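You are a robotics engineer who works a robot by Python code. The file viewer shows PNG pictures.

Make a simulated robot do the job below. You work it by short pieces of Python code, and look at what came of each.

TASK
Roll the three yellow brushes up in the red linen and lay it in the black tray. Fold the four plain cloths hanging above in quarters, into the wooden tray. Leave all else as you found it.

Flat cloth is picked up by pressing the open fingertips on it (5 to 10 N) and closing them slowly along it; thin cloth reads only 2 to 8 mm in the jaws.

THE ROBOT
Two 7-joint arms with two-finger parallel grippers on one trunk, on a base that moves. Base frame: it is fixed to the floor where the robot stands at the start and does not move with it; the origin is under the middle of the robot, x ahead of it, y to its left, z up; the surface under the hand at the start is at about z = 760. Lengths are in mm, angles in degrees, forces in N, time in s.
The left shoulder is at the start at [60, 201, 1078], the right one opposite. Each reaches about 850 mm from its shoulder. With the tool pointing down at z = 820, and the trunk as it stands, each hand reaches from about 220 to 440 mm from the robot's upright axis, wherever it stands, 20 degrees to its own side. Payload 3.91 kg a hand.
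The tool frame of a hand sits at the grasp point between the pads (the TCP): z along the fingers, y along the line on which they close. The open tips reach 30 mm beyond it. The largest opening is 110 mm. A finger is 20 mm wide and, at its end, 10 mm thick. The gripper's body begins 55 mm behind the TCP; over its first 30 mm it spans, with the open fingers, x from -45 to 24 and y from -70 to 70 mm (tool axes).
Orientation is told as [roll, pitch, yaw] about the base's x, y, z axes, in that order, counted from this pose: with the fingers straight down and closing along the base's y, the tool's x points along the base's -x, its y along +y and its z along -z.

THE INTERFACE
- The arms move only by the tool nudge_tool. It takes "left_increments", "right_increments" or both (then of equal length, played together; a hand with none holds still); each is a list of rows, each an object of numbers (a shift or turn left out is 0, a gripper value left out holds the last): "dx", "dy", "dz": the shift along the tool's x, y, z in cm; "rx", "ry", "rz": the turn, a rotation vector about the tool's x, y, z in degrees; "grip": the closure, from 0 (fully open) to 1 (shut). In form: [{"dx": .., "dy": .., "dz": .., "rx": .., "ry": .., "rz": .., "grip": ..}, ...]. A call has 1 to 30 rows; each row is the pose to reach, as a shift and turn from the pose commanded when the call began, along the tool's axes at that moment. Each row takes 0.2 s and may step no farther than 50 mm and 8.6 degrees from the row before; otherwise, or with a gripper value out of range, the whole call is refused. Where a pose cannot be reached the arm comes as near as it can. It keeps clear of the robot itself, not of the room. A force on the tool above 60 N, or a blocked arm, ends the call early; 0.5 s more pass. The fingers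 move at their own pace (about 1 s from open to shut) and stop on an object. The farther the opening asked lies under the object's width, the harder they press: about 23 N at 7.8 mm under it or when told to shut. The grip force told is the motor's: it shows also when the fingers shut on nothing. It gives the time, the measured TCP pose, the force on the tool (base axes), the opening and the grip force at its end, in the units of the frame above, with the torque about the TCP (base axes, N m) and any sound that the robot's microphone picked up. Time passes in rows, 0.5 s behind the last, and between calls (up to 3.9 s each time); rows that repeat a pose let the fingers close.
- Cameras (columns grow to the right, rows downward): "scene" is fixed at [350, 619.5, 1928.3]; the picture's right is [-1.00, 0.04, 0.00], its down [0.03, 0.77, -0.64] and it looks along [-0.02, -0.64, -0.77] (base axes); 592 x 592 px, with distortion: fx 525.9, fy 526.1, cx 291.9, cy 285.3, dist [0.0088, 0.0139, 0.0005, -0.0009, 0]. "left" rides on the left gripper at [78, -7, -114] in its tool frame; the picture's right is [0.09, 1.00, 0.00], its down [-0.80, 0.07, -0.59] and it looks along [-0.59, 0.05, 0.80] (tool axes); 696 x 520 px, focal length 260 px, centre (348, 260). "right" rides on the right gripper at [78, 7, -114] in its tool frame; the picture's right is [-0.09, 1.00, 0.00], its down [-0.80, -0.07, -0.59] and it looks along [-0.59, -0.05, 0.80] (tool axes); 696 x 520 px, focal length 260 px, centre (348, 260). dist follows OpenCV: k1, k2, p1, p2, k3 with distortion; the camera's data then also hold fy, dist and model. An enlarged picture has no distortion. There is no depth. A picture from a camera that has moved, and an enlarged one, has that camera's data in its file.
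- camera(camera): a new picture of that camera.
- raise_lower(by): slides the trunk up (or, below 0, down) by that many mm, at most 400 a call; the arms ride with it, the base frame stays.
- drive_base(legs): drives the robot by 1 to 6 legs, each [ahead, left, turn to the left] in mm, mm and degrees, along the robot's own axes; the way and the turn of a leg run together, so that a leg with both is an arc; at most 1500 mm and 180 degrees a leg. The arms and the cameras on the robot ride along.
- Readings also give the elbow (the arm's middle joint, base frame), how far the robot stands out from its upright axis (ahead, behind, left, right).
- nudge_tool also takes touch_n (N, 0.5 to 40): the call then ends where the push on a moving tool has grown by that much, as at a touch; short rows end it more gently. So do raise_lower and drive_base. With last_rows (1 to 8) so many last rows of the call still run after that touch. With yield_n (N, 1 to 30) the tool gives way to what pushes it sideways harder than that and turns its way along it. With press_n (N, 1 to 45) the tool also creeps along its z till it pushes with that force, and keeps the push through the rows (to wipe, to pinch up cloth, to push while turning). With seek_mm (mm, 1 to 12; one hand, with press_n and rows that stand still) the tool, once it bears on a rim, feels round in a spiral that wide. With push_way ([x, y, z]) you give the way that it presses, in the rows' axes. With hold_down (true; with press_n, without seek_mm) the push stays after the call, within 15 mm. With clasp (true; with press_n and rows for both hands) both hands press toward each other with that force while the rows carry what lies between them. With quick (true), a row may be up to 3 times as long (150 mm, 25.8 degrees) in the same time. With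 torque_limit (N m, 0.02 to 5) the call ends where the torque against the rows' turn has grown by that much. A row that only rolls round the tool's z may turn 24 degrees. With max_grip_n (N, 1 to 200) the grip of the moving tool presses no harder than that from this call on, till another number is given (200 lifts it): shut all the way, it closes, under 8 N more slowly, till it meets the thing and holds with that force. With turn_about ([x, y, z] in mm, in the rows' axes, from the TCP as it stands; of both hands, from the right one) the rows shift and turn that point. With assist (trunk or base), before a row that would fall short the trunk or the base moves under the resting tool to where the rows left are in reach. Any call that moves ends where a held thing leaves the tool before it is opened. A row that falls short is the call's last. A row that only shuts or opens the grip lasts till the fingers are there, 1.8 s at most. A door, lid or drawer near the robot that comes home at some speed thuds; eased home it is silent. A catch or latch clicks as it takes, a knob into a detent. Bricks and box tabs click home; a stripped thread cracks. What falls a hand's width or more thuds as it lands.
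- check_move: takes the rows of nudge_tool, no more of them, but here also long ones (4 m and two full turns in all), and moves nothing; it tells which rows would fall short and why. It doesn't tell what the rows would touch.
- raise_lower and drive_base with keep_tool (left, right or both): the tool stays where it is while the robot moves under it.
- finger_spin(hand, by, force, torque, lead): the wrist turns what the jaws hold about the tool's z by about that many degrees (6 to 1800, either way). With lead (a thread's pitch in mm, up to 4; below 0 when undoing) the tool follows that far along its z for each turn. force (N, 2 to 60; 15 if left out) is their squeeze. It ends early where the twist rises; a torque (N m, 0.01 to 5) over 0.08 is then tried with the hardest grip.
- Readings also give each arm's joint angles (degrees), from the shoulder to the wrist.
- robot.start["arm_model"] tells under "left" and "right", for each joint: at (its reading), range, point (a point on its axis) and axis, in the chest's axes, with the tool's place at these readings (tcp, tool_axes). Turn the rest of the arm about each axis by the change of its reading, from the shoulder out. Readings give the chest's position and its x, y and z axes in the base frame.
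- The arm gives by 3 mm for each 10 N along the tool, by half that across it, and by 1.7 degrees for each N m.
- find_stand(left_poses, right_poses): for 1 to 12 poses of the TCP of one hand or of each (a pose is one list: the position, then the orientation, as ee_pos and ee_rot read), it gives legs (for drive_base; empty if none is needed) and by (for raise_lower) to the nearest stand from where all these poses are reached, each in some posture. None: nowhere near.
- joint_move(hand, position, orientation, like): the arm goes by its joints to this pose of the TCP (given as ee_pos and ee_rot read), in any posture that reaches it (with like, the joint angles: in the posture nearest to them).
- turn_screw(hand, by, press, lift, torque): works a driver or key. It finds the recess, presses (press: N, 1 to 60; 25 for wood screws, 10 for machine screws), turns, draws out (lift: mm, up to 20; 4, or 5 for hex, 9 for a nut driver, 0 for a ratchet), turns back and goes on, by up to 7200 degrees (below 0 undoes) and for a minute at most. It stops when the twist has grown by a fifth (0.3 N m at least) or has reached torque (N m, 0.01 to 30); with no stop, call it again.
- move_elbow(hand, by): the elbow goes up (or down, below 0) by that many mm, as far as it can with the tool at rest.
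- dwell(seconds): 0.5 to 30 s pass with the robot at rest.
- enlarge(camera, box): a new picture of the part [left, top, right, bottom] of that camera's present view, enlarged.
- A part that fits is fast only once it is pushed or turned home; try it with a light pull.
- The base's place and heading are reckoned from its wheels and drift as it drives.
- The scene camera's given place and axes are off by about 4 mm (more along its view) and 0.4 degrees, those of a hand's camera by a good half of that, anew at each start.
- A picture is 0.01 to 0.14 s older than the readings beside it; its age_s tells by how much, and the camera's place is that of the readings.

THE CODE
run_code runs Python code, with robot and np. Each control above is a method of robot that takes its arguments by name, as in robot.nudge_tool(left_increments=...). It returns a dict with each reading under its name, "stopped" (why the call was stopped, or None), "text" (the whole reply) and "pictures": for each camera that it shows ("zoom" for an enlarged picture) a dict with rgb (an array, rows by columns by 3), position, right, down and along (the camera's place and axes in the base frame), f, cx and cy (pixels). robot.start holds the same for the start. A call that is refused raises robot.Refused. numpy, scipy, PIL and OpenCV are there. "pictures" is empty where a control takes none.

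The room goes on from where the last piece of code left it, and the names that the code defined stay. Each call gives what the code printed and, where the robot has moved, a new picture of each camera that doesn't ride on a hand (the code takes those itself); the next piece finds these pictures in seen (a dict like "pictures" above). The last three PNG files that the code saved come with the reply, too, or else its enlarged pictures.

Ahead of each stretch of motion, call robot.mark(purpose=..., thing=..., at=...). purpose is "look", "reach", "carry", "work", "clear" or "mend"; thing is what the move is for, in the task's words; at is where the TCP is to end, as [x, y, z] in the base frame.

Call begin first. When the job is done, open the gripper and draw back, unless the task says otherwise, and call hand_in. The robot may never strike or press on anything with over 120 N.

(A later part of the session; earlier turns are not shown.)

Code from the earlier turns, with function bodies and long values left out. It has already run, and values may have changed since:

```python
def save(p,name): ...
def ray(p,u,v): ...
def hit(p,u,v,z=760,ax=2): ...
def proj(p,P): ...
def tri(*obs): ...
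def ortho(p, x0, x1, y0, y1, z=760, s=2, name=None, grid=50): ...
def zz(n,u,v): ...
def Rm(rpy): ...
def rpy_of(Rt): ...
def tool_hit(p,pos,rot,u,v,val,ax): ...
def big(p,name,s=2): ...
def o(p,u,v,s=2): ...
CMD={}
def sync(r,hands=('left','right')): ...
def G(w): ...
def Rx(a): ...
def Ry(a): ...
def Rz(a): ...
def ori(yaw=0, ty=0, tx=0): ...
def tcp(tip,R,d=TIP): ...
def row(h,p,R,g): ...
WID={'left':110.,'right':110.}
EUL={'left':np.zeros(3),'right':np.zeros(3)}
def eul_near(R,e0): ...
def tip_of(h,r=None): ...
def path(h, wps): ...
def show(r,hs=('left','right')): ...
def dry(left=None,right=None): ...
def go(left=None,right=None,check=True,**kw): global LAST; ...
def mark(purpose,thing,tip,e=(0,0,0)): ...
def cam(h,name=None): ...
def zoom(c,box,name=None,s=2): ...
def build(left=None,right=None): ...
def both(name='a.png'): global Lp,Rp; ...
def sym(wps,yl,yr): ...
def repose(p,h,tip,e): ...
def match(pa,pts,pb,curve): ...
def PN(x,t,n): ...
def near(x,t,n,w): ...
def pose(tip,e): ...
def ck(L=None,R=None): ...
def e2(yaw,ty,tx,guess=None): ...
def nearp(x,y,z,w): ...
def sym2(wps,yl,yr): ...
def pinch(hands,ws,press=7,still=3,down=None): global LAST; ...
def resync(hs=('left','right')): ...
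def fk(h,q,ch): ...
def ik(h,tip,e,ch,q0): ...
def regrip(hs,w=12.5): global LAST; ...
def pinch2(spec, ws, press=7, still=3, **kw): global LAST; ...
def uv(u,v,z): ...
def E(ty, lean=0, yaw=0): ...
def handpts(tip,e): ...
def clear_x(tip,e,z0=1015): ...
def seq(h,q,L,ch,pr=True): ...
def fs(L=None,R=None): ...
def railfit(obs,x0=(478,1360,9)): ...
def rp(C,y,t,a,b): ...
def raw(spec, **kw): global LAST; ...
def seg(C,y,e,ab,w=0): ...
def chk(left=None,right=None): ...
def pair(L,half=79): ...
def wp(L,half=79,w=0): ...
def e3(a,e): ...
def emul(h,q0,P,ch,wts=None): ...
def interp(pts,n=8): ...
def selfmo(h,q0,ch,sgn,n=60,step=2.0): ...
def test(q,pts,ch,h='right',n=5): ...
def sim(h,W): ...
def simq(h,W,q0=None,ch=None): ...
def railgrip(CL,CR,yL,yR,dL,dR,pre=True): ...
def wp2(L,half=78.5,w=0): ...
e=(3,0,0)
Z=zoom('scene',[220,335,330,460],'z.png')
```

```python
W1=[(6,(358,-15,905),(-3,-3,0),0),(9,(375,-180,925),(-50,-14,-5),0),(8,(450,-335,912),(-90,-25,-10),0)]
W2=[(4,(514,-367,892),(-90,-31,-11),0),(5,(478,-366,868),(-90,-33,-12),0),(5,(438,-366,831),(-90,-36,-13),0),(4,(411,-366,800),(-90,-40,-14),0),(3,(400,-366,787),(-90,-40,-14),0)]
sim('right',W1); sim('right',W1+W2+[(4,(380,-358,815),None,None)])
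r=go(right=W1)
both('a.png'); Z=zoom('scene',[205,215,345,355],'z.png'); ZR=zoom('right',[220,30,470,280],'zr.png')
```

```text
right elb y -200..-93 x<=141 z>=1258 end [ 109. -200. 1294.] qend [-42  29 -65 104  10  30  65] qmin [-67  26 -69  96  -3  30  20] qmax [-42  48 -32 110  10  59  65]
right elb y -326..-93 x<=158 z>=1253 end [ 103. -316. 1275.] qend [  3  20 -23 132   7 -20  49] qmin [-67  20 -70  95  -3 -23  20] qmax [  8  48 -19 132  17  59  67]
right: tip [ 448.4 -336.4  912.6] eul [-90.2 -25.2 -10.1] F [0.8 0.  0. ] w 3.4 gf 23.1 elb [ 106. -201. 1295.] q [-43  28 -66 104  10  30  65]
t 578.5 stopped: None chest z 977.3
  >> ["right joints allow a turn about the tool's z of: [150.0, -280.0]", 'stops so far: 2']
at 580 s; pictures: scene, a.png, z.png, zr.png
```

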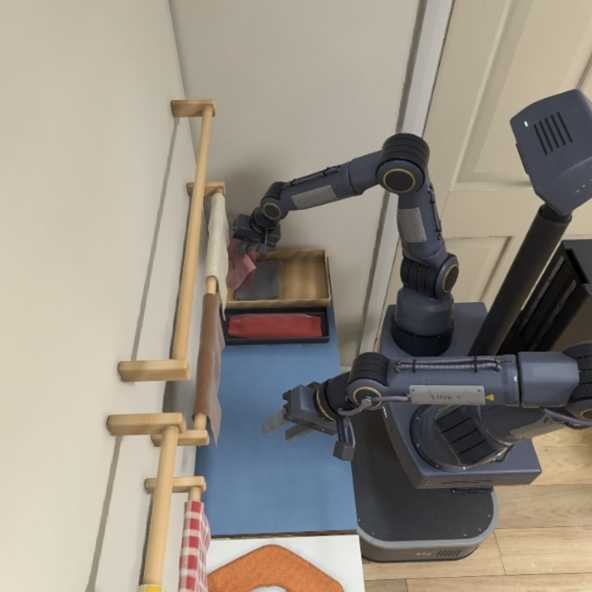

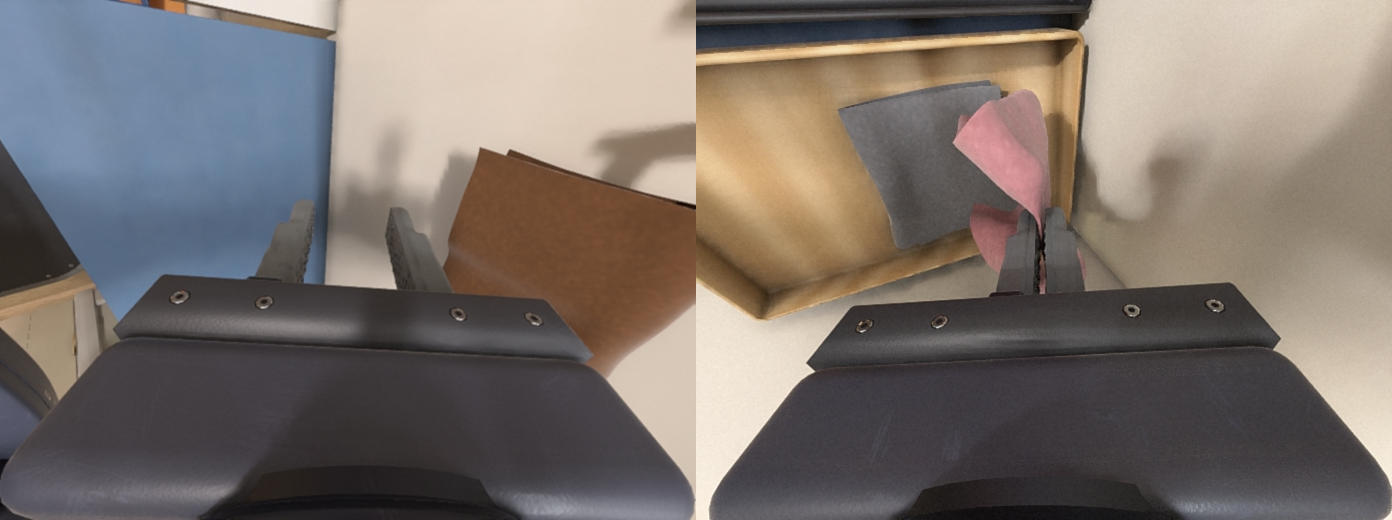

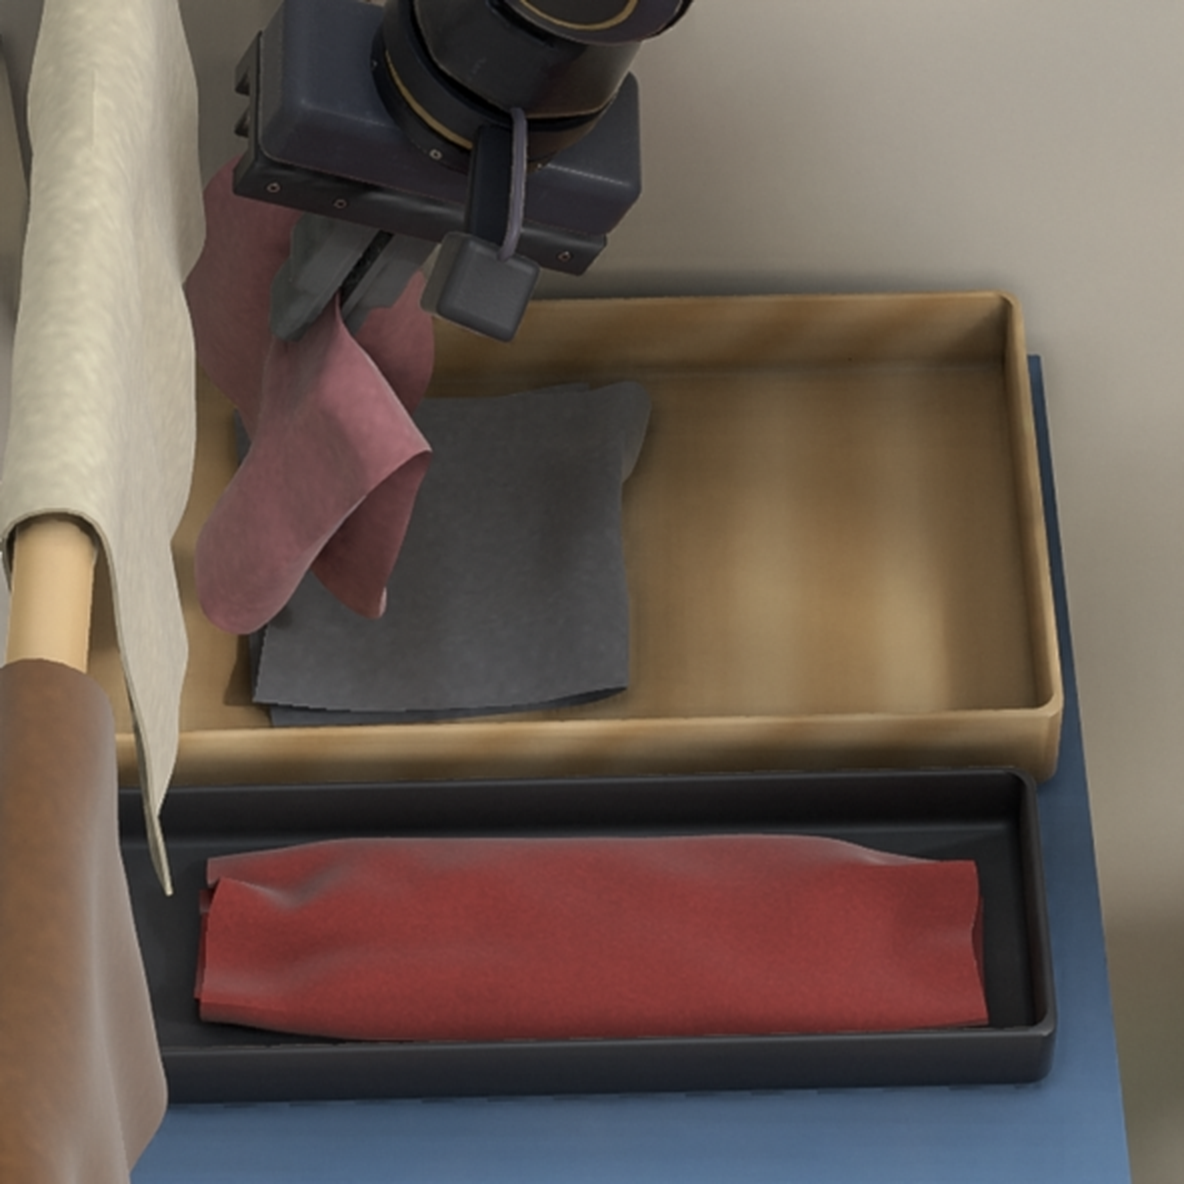

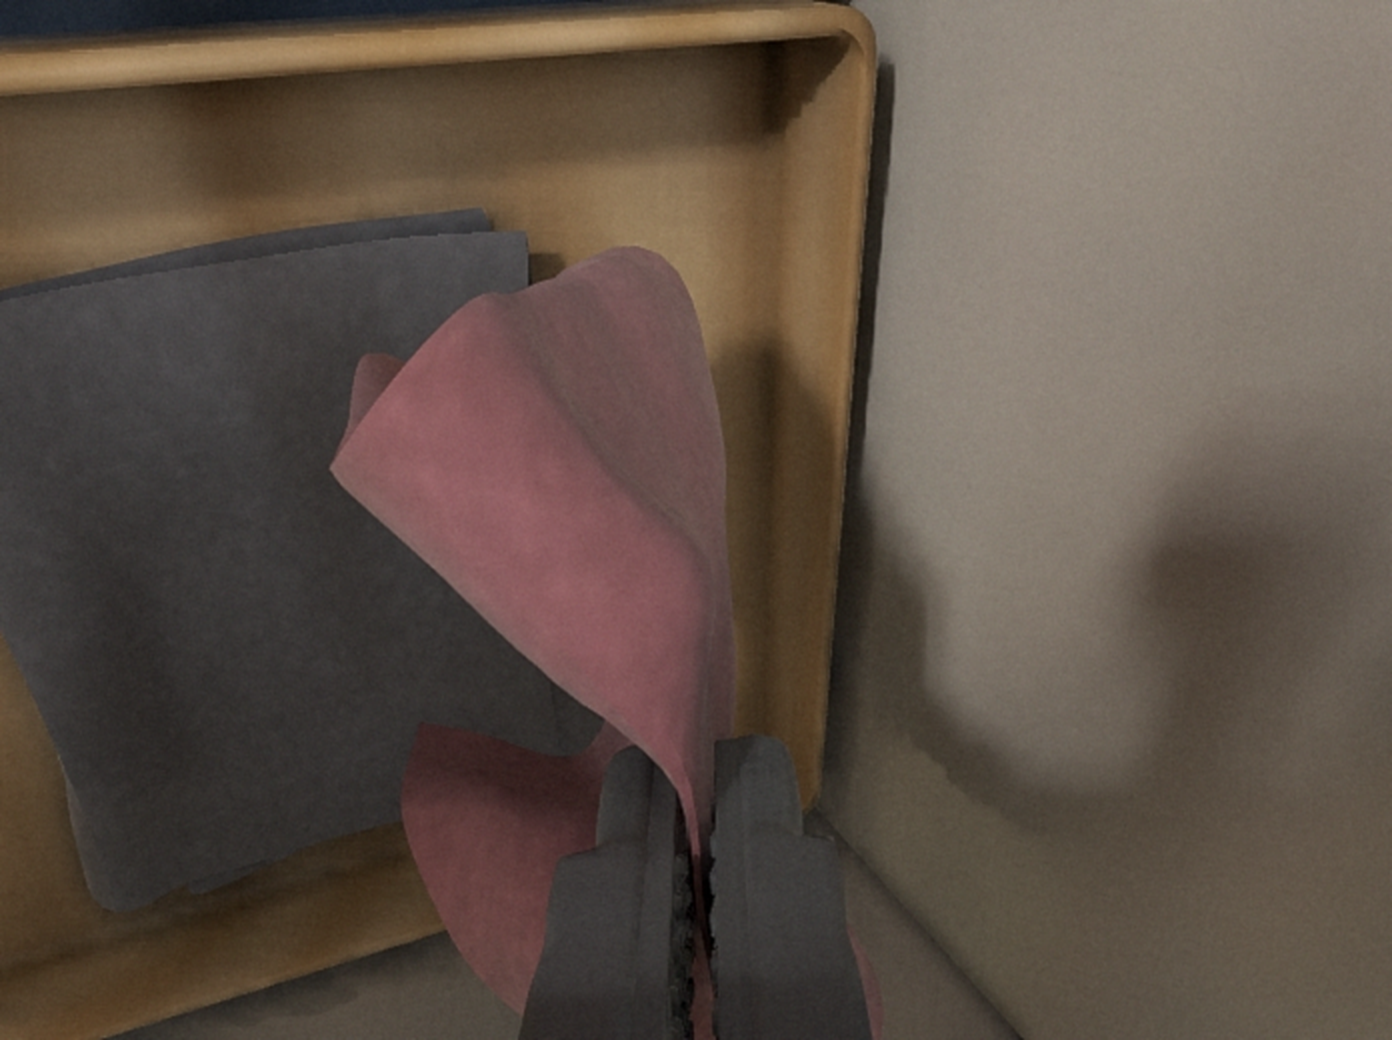

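```python
print(tri(o(Z,430,452),o(ZR,332,467)),tri(o(Z,378,616),o(ZR,370,355)),tri(o(Z,240,633),o(ZR,630,247)))
Z2=zoom('scene',[215,225,275,300],'z.png'); ZR2=zoom('right',[250,180,410,300],'zr.png')
```

```text
(array([ 407.6, -276.5,  920.4]), [1.1, 1.1]) (array([ 430.1, -296.8,  818.6]), [0.9, 0.9]) (array([ 474.4, -283.5,  828.8]), [0.2, 0.2])
at 580 s; pictures: z.png, zr.png
```

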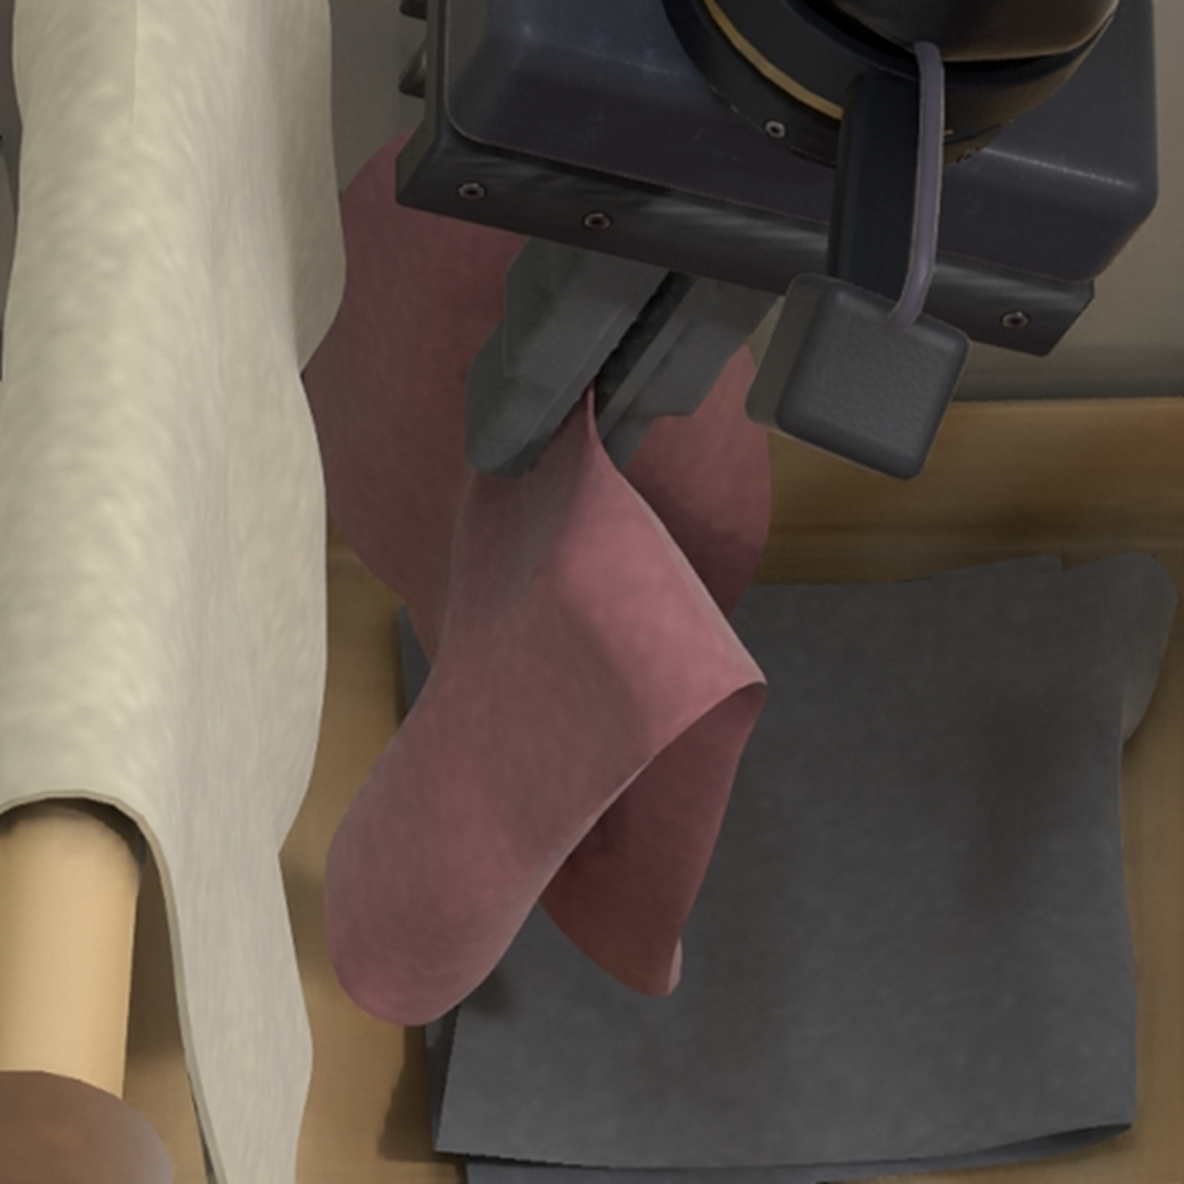

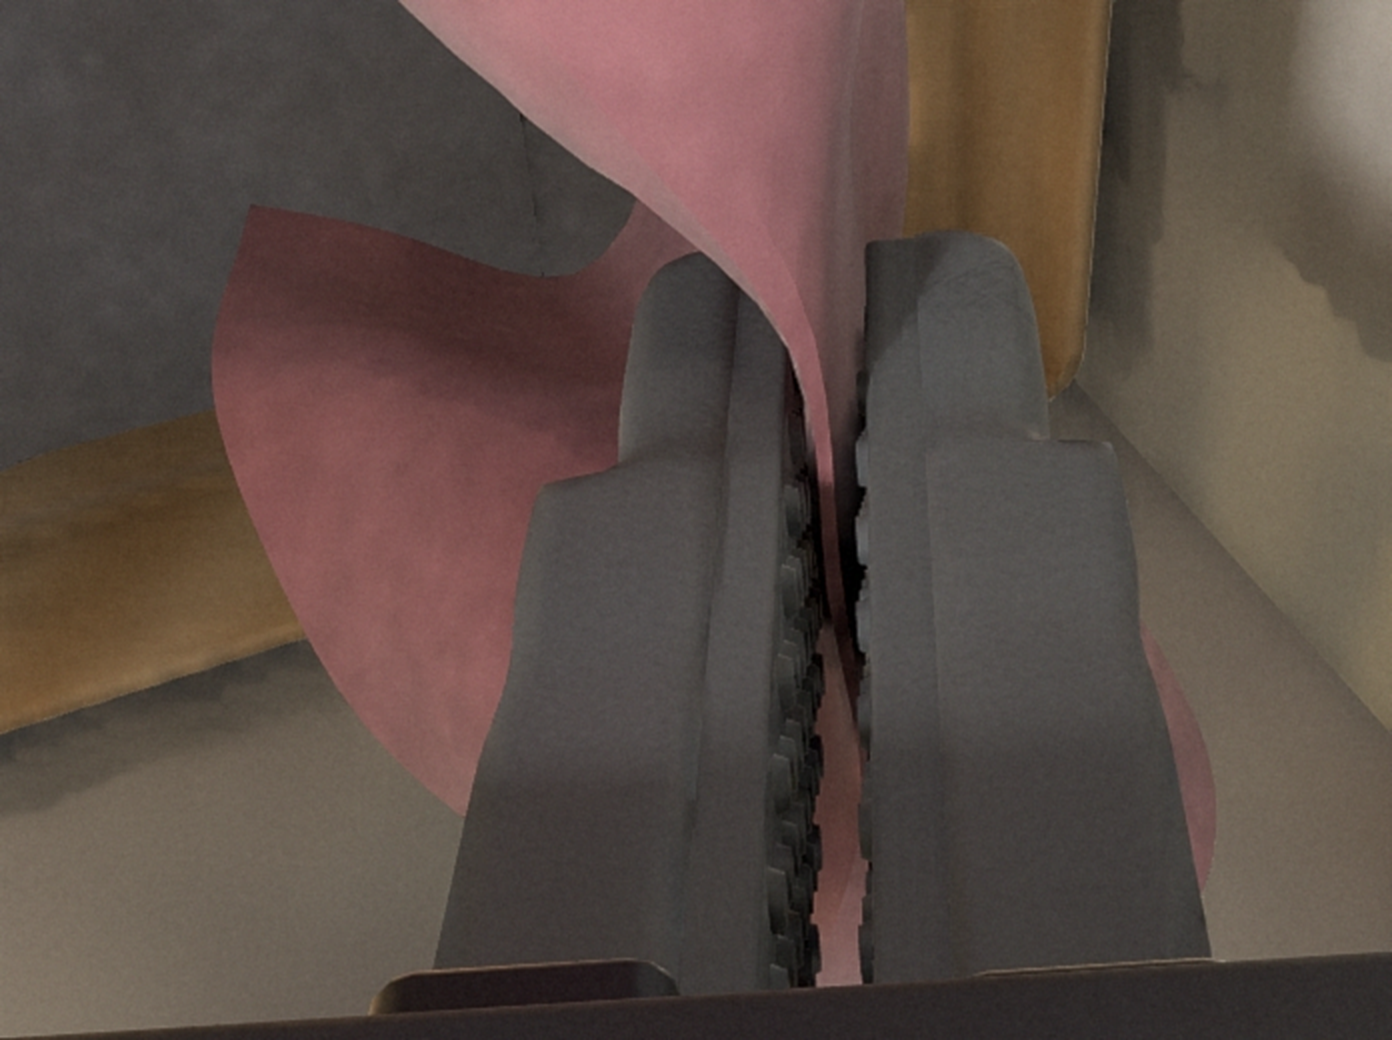

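```python
W1=[(7,(500,-362,905),(-90,-28,4),0)]
for W2 in ([(5,(470,-362,868),(-90,-30,0),0),(5,(425,-362,831),(-90,-33,-4),0),(4,(390,-362,800),(-90,-38,-8),0),(3,(370,-362,787),(-90,-38,-8),0)],):
    sim('right',W1); sim('right',W1+W2+[(4,(355,-355,815),None,None)])
print(handpts(W1[0][1],W1[0][2])[:,1].min())
r=go(right=W1)
both('a.png'); ZR=zoom('right',[200,40,470,300],'zr.png'); Z2=zoom('scene',[195,215,275,310],'z.png')
```

```text
right elb y -263..-208 x<=145 z>=1270 end [ 146. -264. 1271.] qend [-15  29 -45  91  26  38  50] qmin [-40  28 -63  91  11  30  50] qmax [-15  29 -45 103  26  38  63]
right elb y -381..-211 x<=145 z>=1246 end [  58. -360. 1269.] qend [ 34  14   8 134  20 -15  32] qmin [-38  14 -62  91  12 -19  26] qmax [ 37  29  10 134  33  38  63]
-438.27829186700376
right: tip [ 498.8 -363.4  905. ] eul [-90.1 -28.    3.9] F [0.7 0.1 0. ] w 3.4 gf 23.1 elb [ 143. -264. 1272.] q [-16  28 -45  91  26  38  49]
t 581.6 stopped: None chest z 977.3
  >> ["right joints allow a turn about the tool's z of: [150.0, -280.0]", 'stops so far: 2']
at 582 s; pictures: scene, a.png, zr.png, z.png
```

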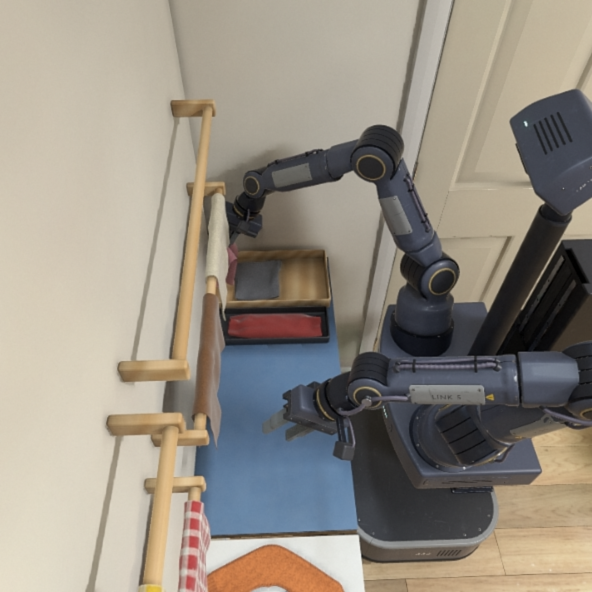

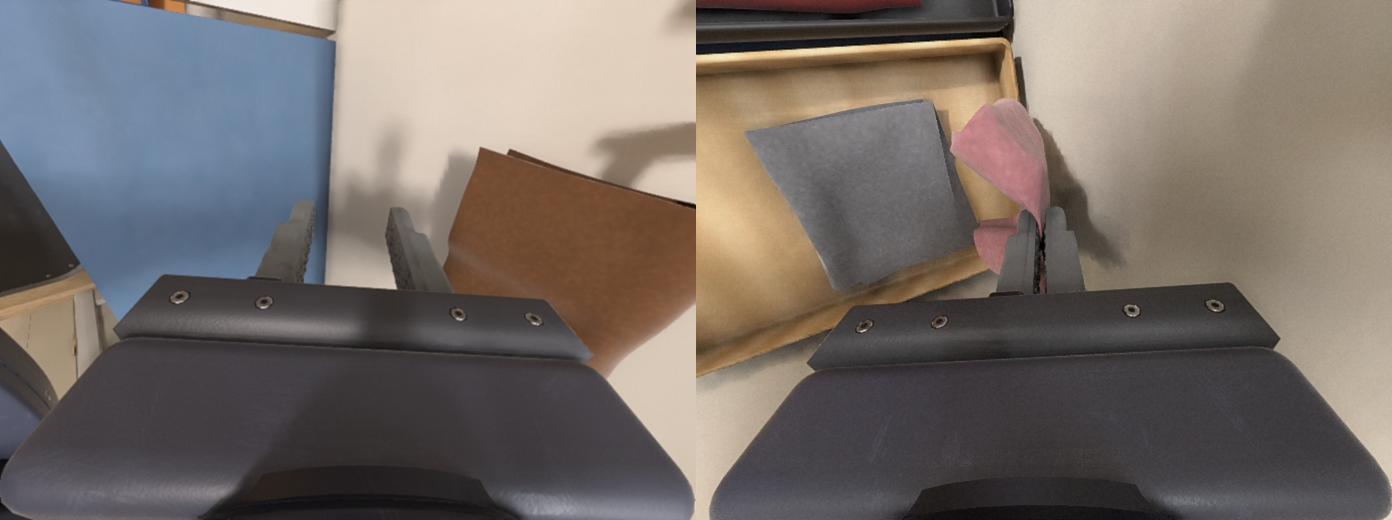

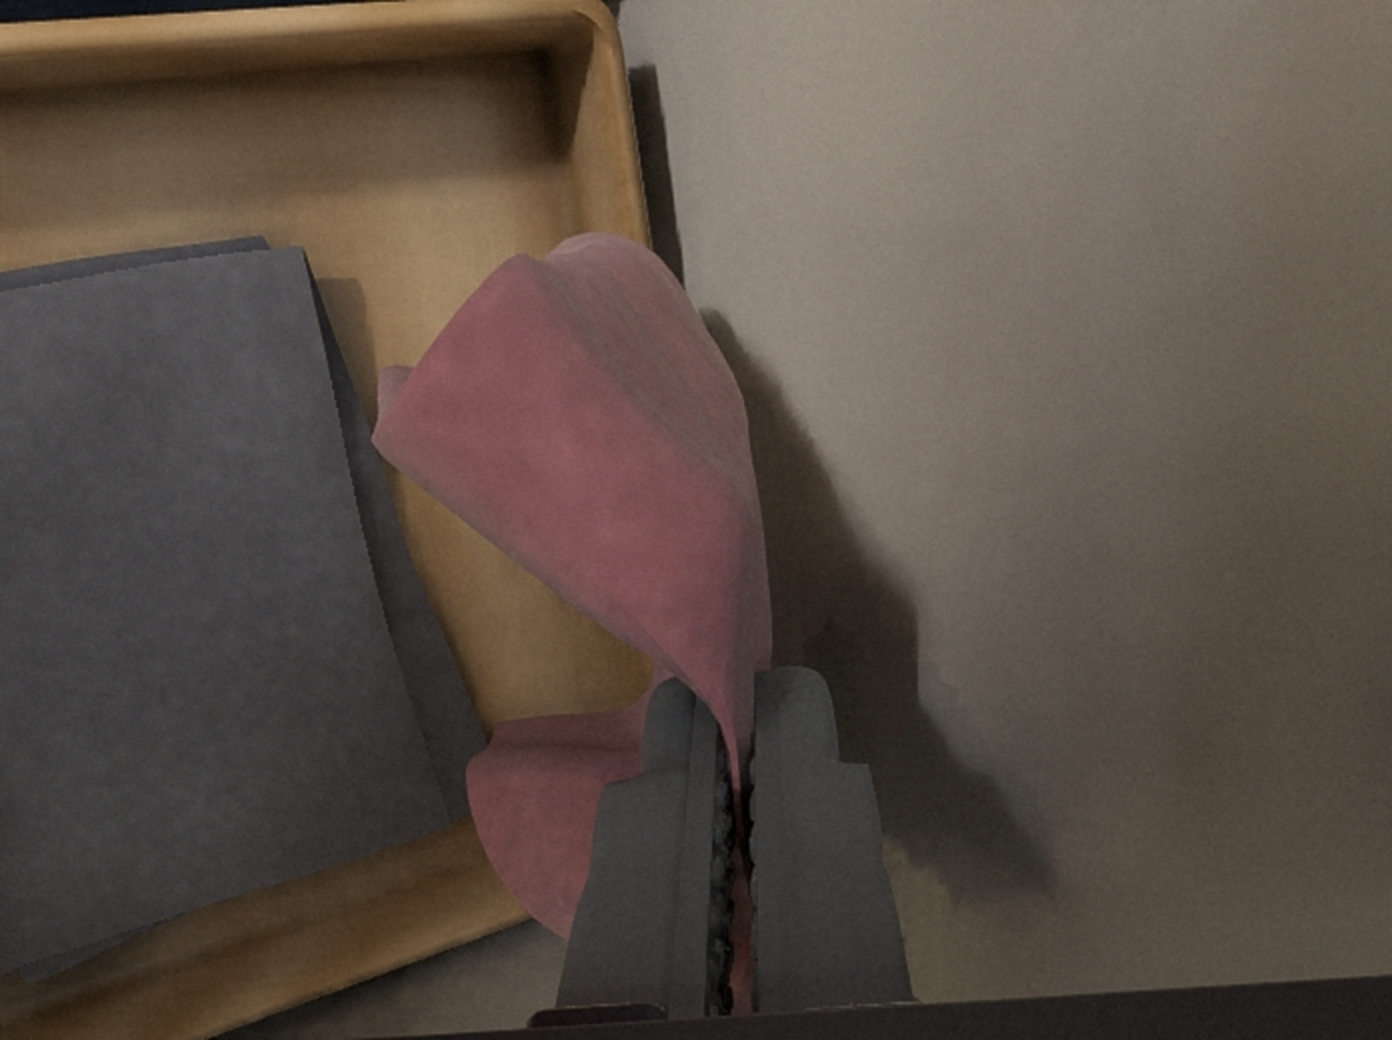

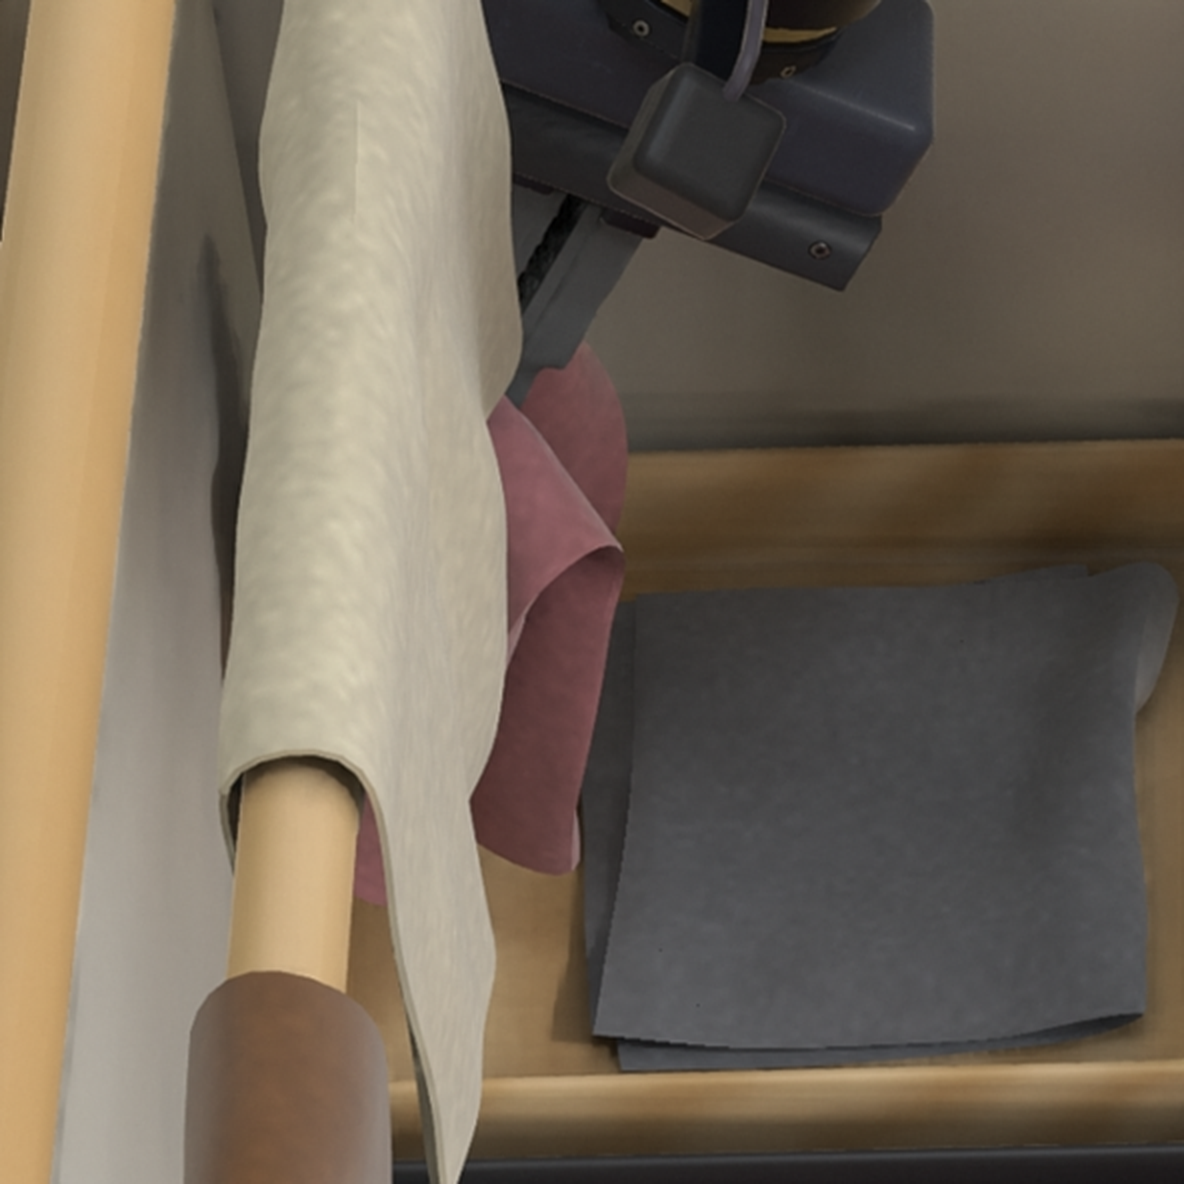

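```python
for a,b in [(-6,-14),(-8,-18),(-12,-20)]:
    W2=[(3,(514,-364,888),(-90,-31,a/2),0),(5,(470,-364,860),(-90,-32,a),0),(5,(425,-364,826),(-90,-34,(a+b)/2),0),(4,(392,-364,800),(-90,-37,b),0),(3,(375,-364,789),(-90,-37,b),0)]
    sim('right',W2+[(4,(340,-364,789),None,None),(4,(322,-355,815),None,None)])
```

```text
right elb y -339..-250 x<=157 z>=1261 end [  59. -327. 1284.] qend [  9  12 -18 141  14 -21  38] qmin [-18  12 -46  91   7 -24  37] qmax [ 15  32 -15 141  26  34  49]
right elb y -314..-245 x<=158 z>=1264 end [  75. -308. 1287.] qend [ -5  15 -31 142  15 -25  39] qmin [-20  15 -47  91   8 -28  39] qmax [  2  32 -26 142  26  34  50]
right elb y -295..-233 x<=159 z>=1264 end [  87. -291. 1289.] qend [-14  17 -39 142  13 -26  42] qmin [-25  17 -50  92   6 -30  42] qmax [ -6  33 -34 142  25  34  51]
at 582 s; pictures: none, as the robot has not moved
```

```python
a,b=-6,-14
W2=[(3,(514,-364,888),(-90,-31,a/2),0),(5,(470,-364,860),(-90,-32,a),0),(5,(425,-364,828),(-90,-34,(a+b)/2),0),(4,(392,-364,803),(-90,-37,b),0),(3,(377,-364,793),(-90,-37,b),0)]
r=go(right=W2)
both('a.png'); ZR=zoom('right',[220,40,500,300],'zr.png'); Z=zoom('scene',[205,225,335,335],'z.png')
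```

```text
right: tip [ 376.  -364.9  793.4] eul [-90.1 -36.9 -13.9] F [0.8 0.5 0. ] w 3.4 gf 22.8 elb [ 115. -328. 1265.] q [  8  22 -18 131  12 -20  43]
t 586.1 stopped: None chest z 977.3
  >> ["right joints allow a turn about the tool's z of: [250.0, -350.0]", 'stops so far: 2']
at 586 s; pictures: scene, a.png, zr.png, z.png
```

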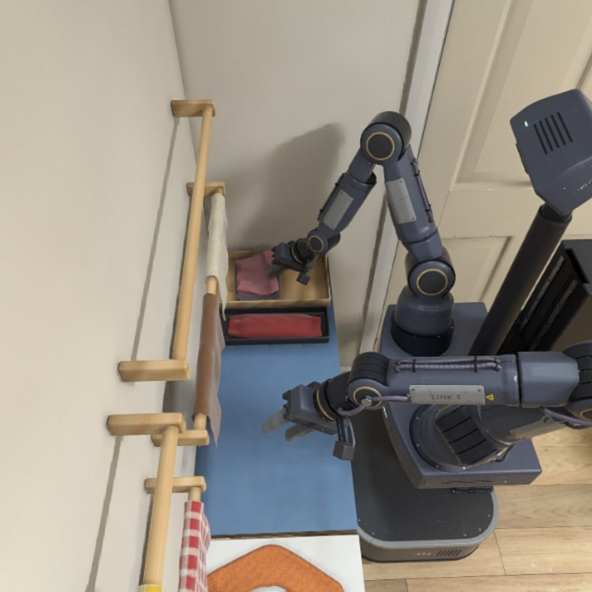

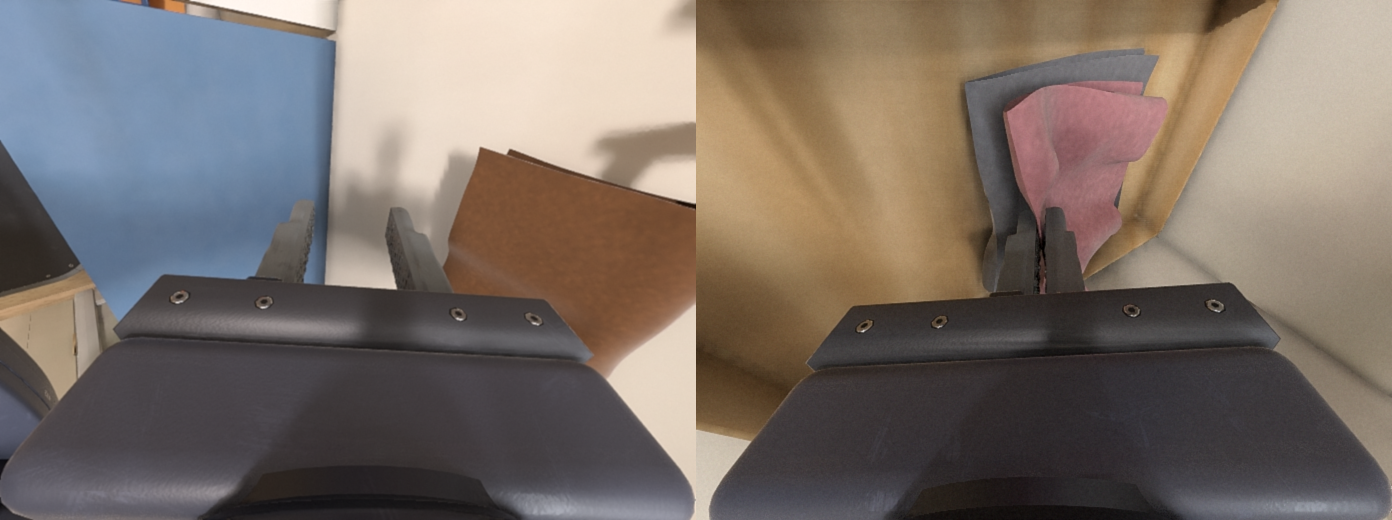

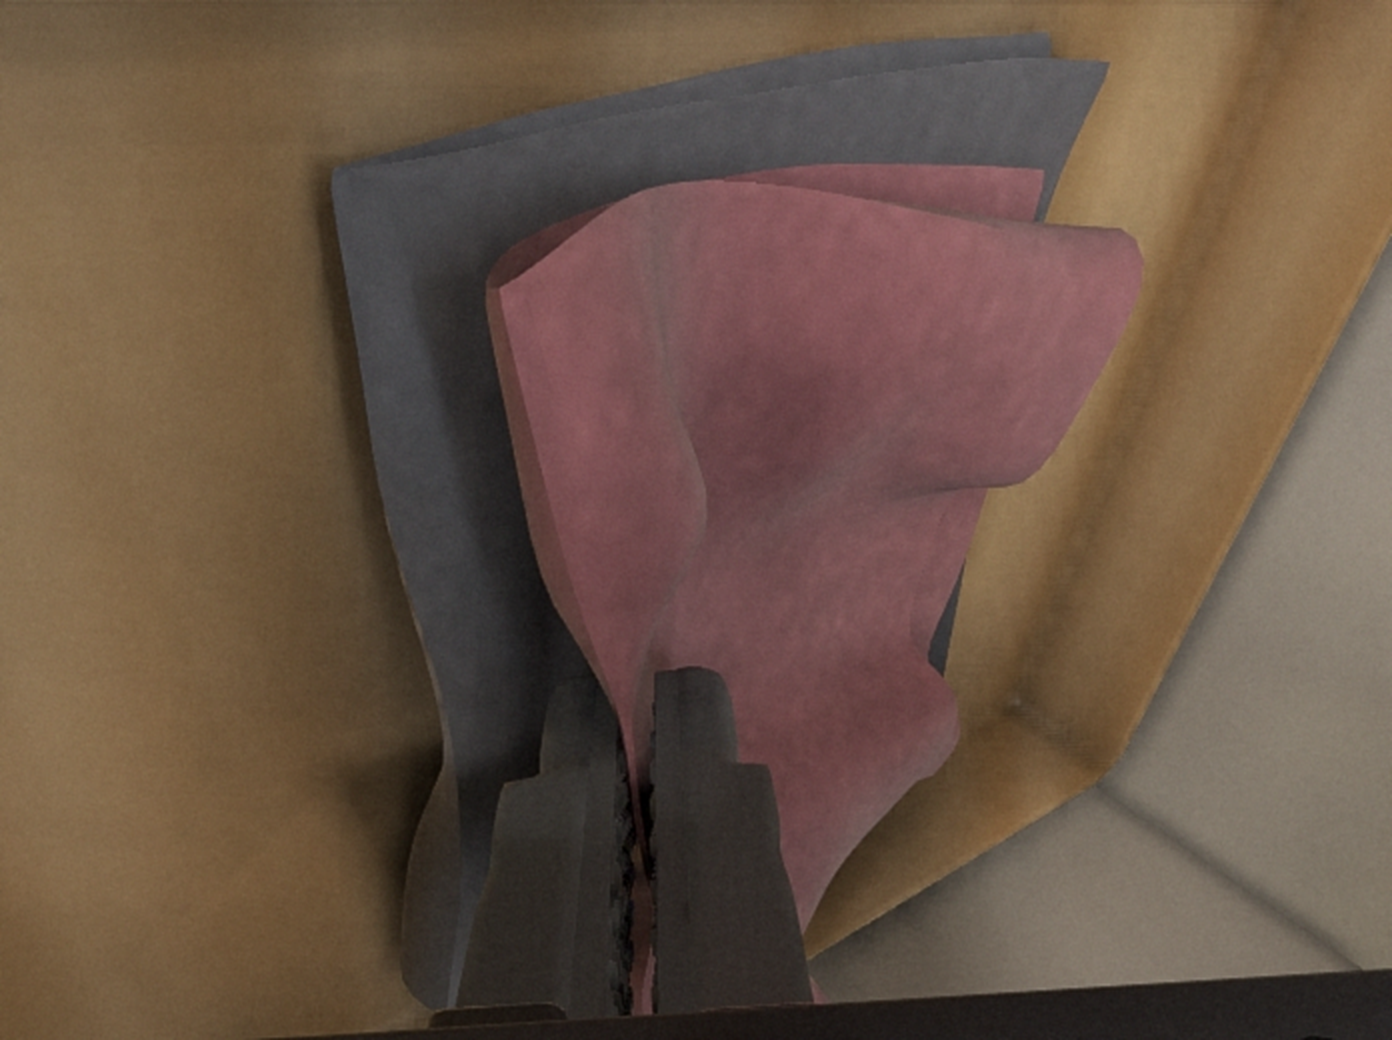

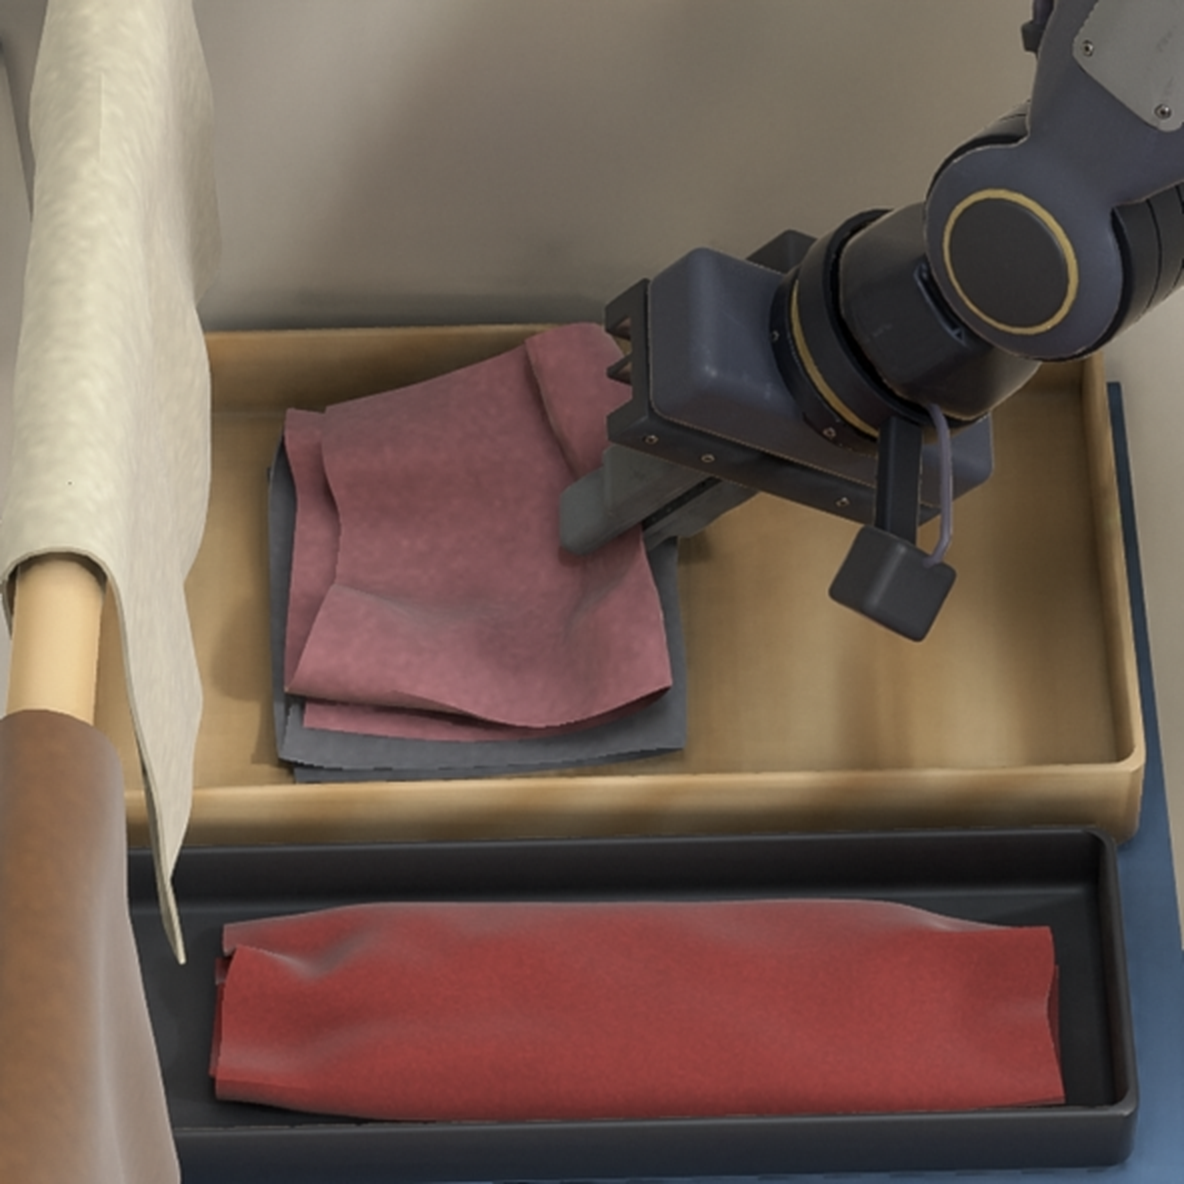

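```python
import inspect
print(CMD,EUL,WID)
both('a.png')
zoom('scene',[205,225,335,335],'z.png')
```

```text
{'left': [array([ 345.7,  215. , 1043. ]), array([[-0. ,  0.8,  0.6],
       [ 1. ,  0. ,  0. ],
       [-0. ,  0.6, -0.8]]), 0.6], 'right': [array([ 358.9, -358.2,  816.2]), array([[-0. ,  0.8,  0.6],
       [ 1. ,  0.1, -0.2],
       [-0.2,  0.6, -0.8]]), 1.0]} {'left': array([-90., -40.,   0.]), 'right': array([-90., -37., -14.])} {'left': np.float64(44.0), 'right': np.float64(0.0)}
at 586 s; pictures: a.png, z.png
```

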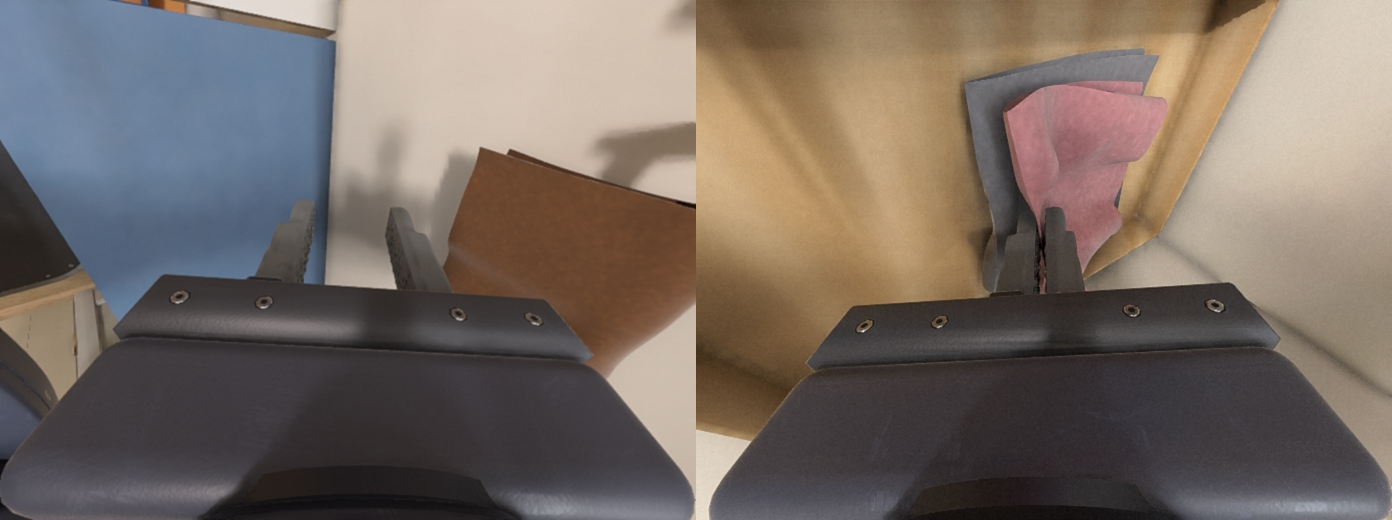

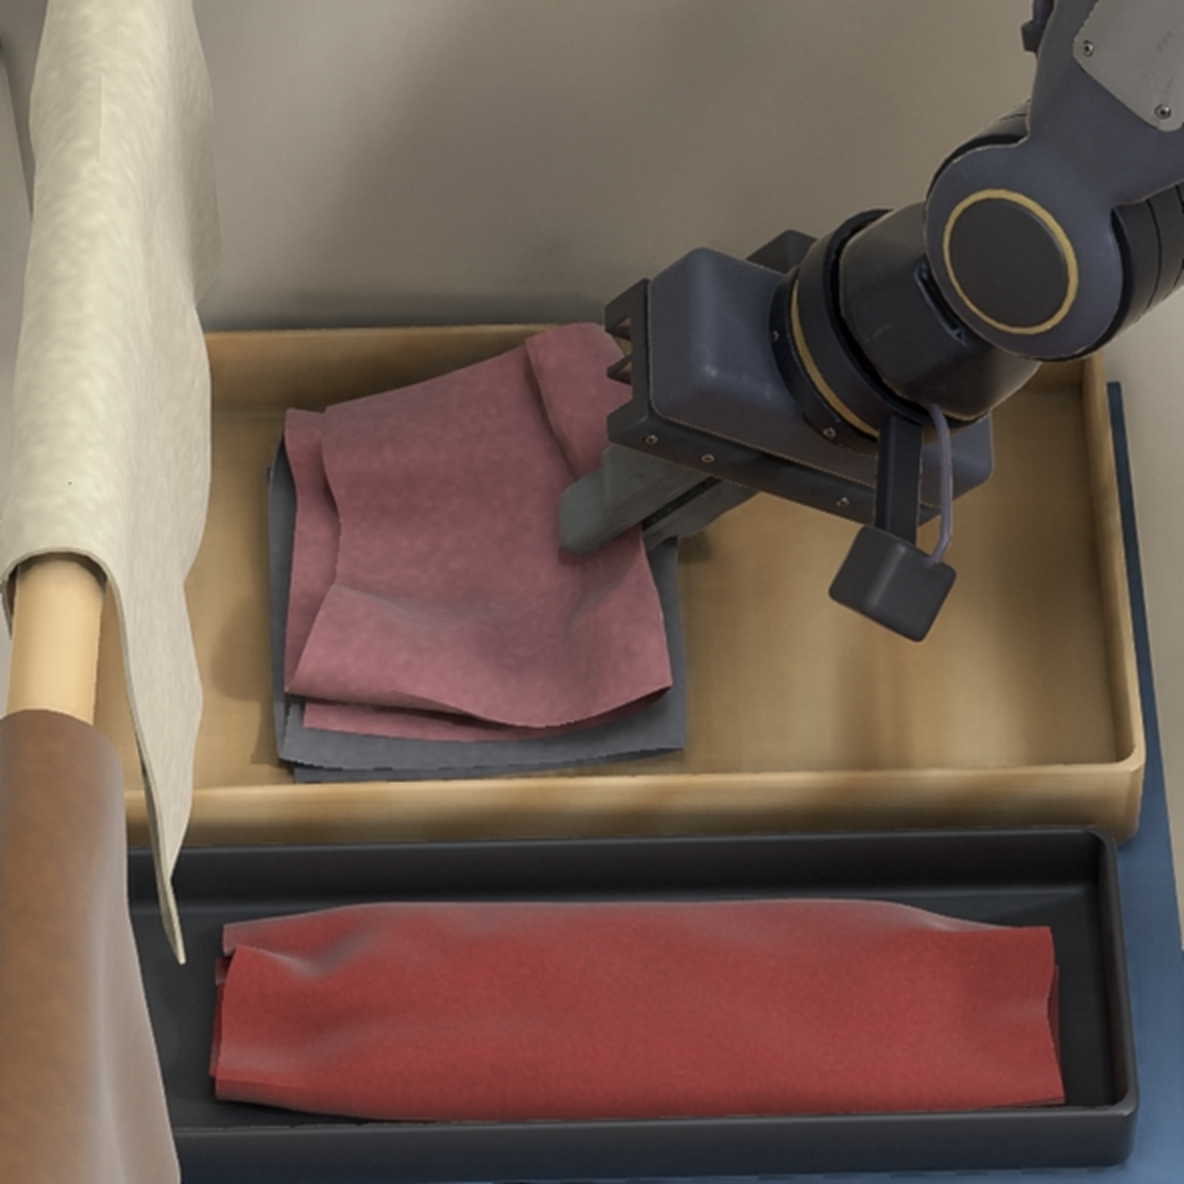

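```python
e=(-90,-37,-14)
W1=[(3,(371,-360,787),e,0)]
W2=[(3,(370,-360,790),e,22),(2,(369,-360,792),e,22),(4,(350,-352,818),e,22)]
sim('right',W1+W2)
W3=[(8,(370,-250,990),(-35,-33,-6),44)]
sim('right',W1+W2+W3)
for t,ee in [((371,-360,787),e)]:
    P=handpts(t,ee); print(P.min(0).round(),P.max(0).round())
```

```text
right elb y -329..-317 x<=121 z>=1261 end [  78. -317. 1283.] qend [  1  15 -23 136  19 -18  37] qmin [  1  15 -23 131  12 -22  37] qmax [  9  24 -17 136  19 -18  44]
right elb y -329..-216 x<=121 z>=1261 end [ -43. -229. 1313.] qend [-109   17 -110  119  166  -33 -141] qmin [-109   10 -110  119   12  -33 -141] qmax [  9  24 -17 136 173  -5  44]
[ 165. -413.  806.] [ 376. -219. 1043.]
at 586 s; pictures: none, as the robot has not moved
```

```python
mark('carry','pink cloth',(371,-360,787),e)
r=go(right=W1)
mark('clear','pink cloth',(350,-352,818),e)
r=go(right=W2)
both('a.png'); z=zoom('scene',[205,225,335,335],'z.png')
```

```text
right: tip [ 369.8 -360.9  787.7] eul [-90.2 -36.9 -14. ] F [1.  0.  0.4] w 3.4 gf 22.9 elb [ 119. -330. 1263.] q [  9  23 -17 132  11 -22  44]
t 587.1 stopped: None chest z 977.3
  >> ["right joints allow a turn about the tool's z of: [250.0, -350.0]", 'stops so far: 2']
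right: tip [ 349.  -352.7  817.8] eul [-90.2 -37.  -13.9] F [0.8 0.4 0.1] w 22.4 gf 0.0 elb [  75. -318. 1283.] q [  2  15 -22 136  18 -18  37]
t 589.5 stopped: None chest z 977.2
  >> ["right joints allow a turn about the tool's z of: [240.0, -350.0]", 'stops so far: 2']
at 590 s; pictures: scene, a.png, z.png
```

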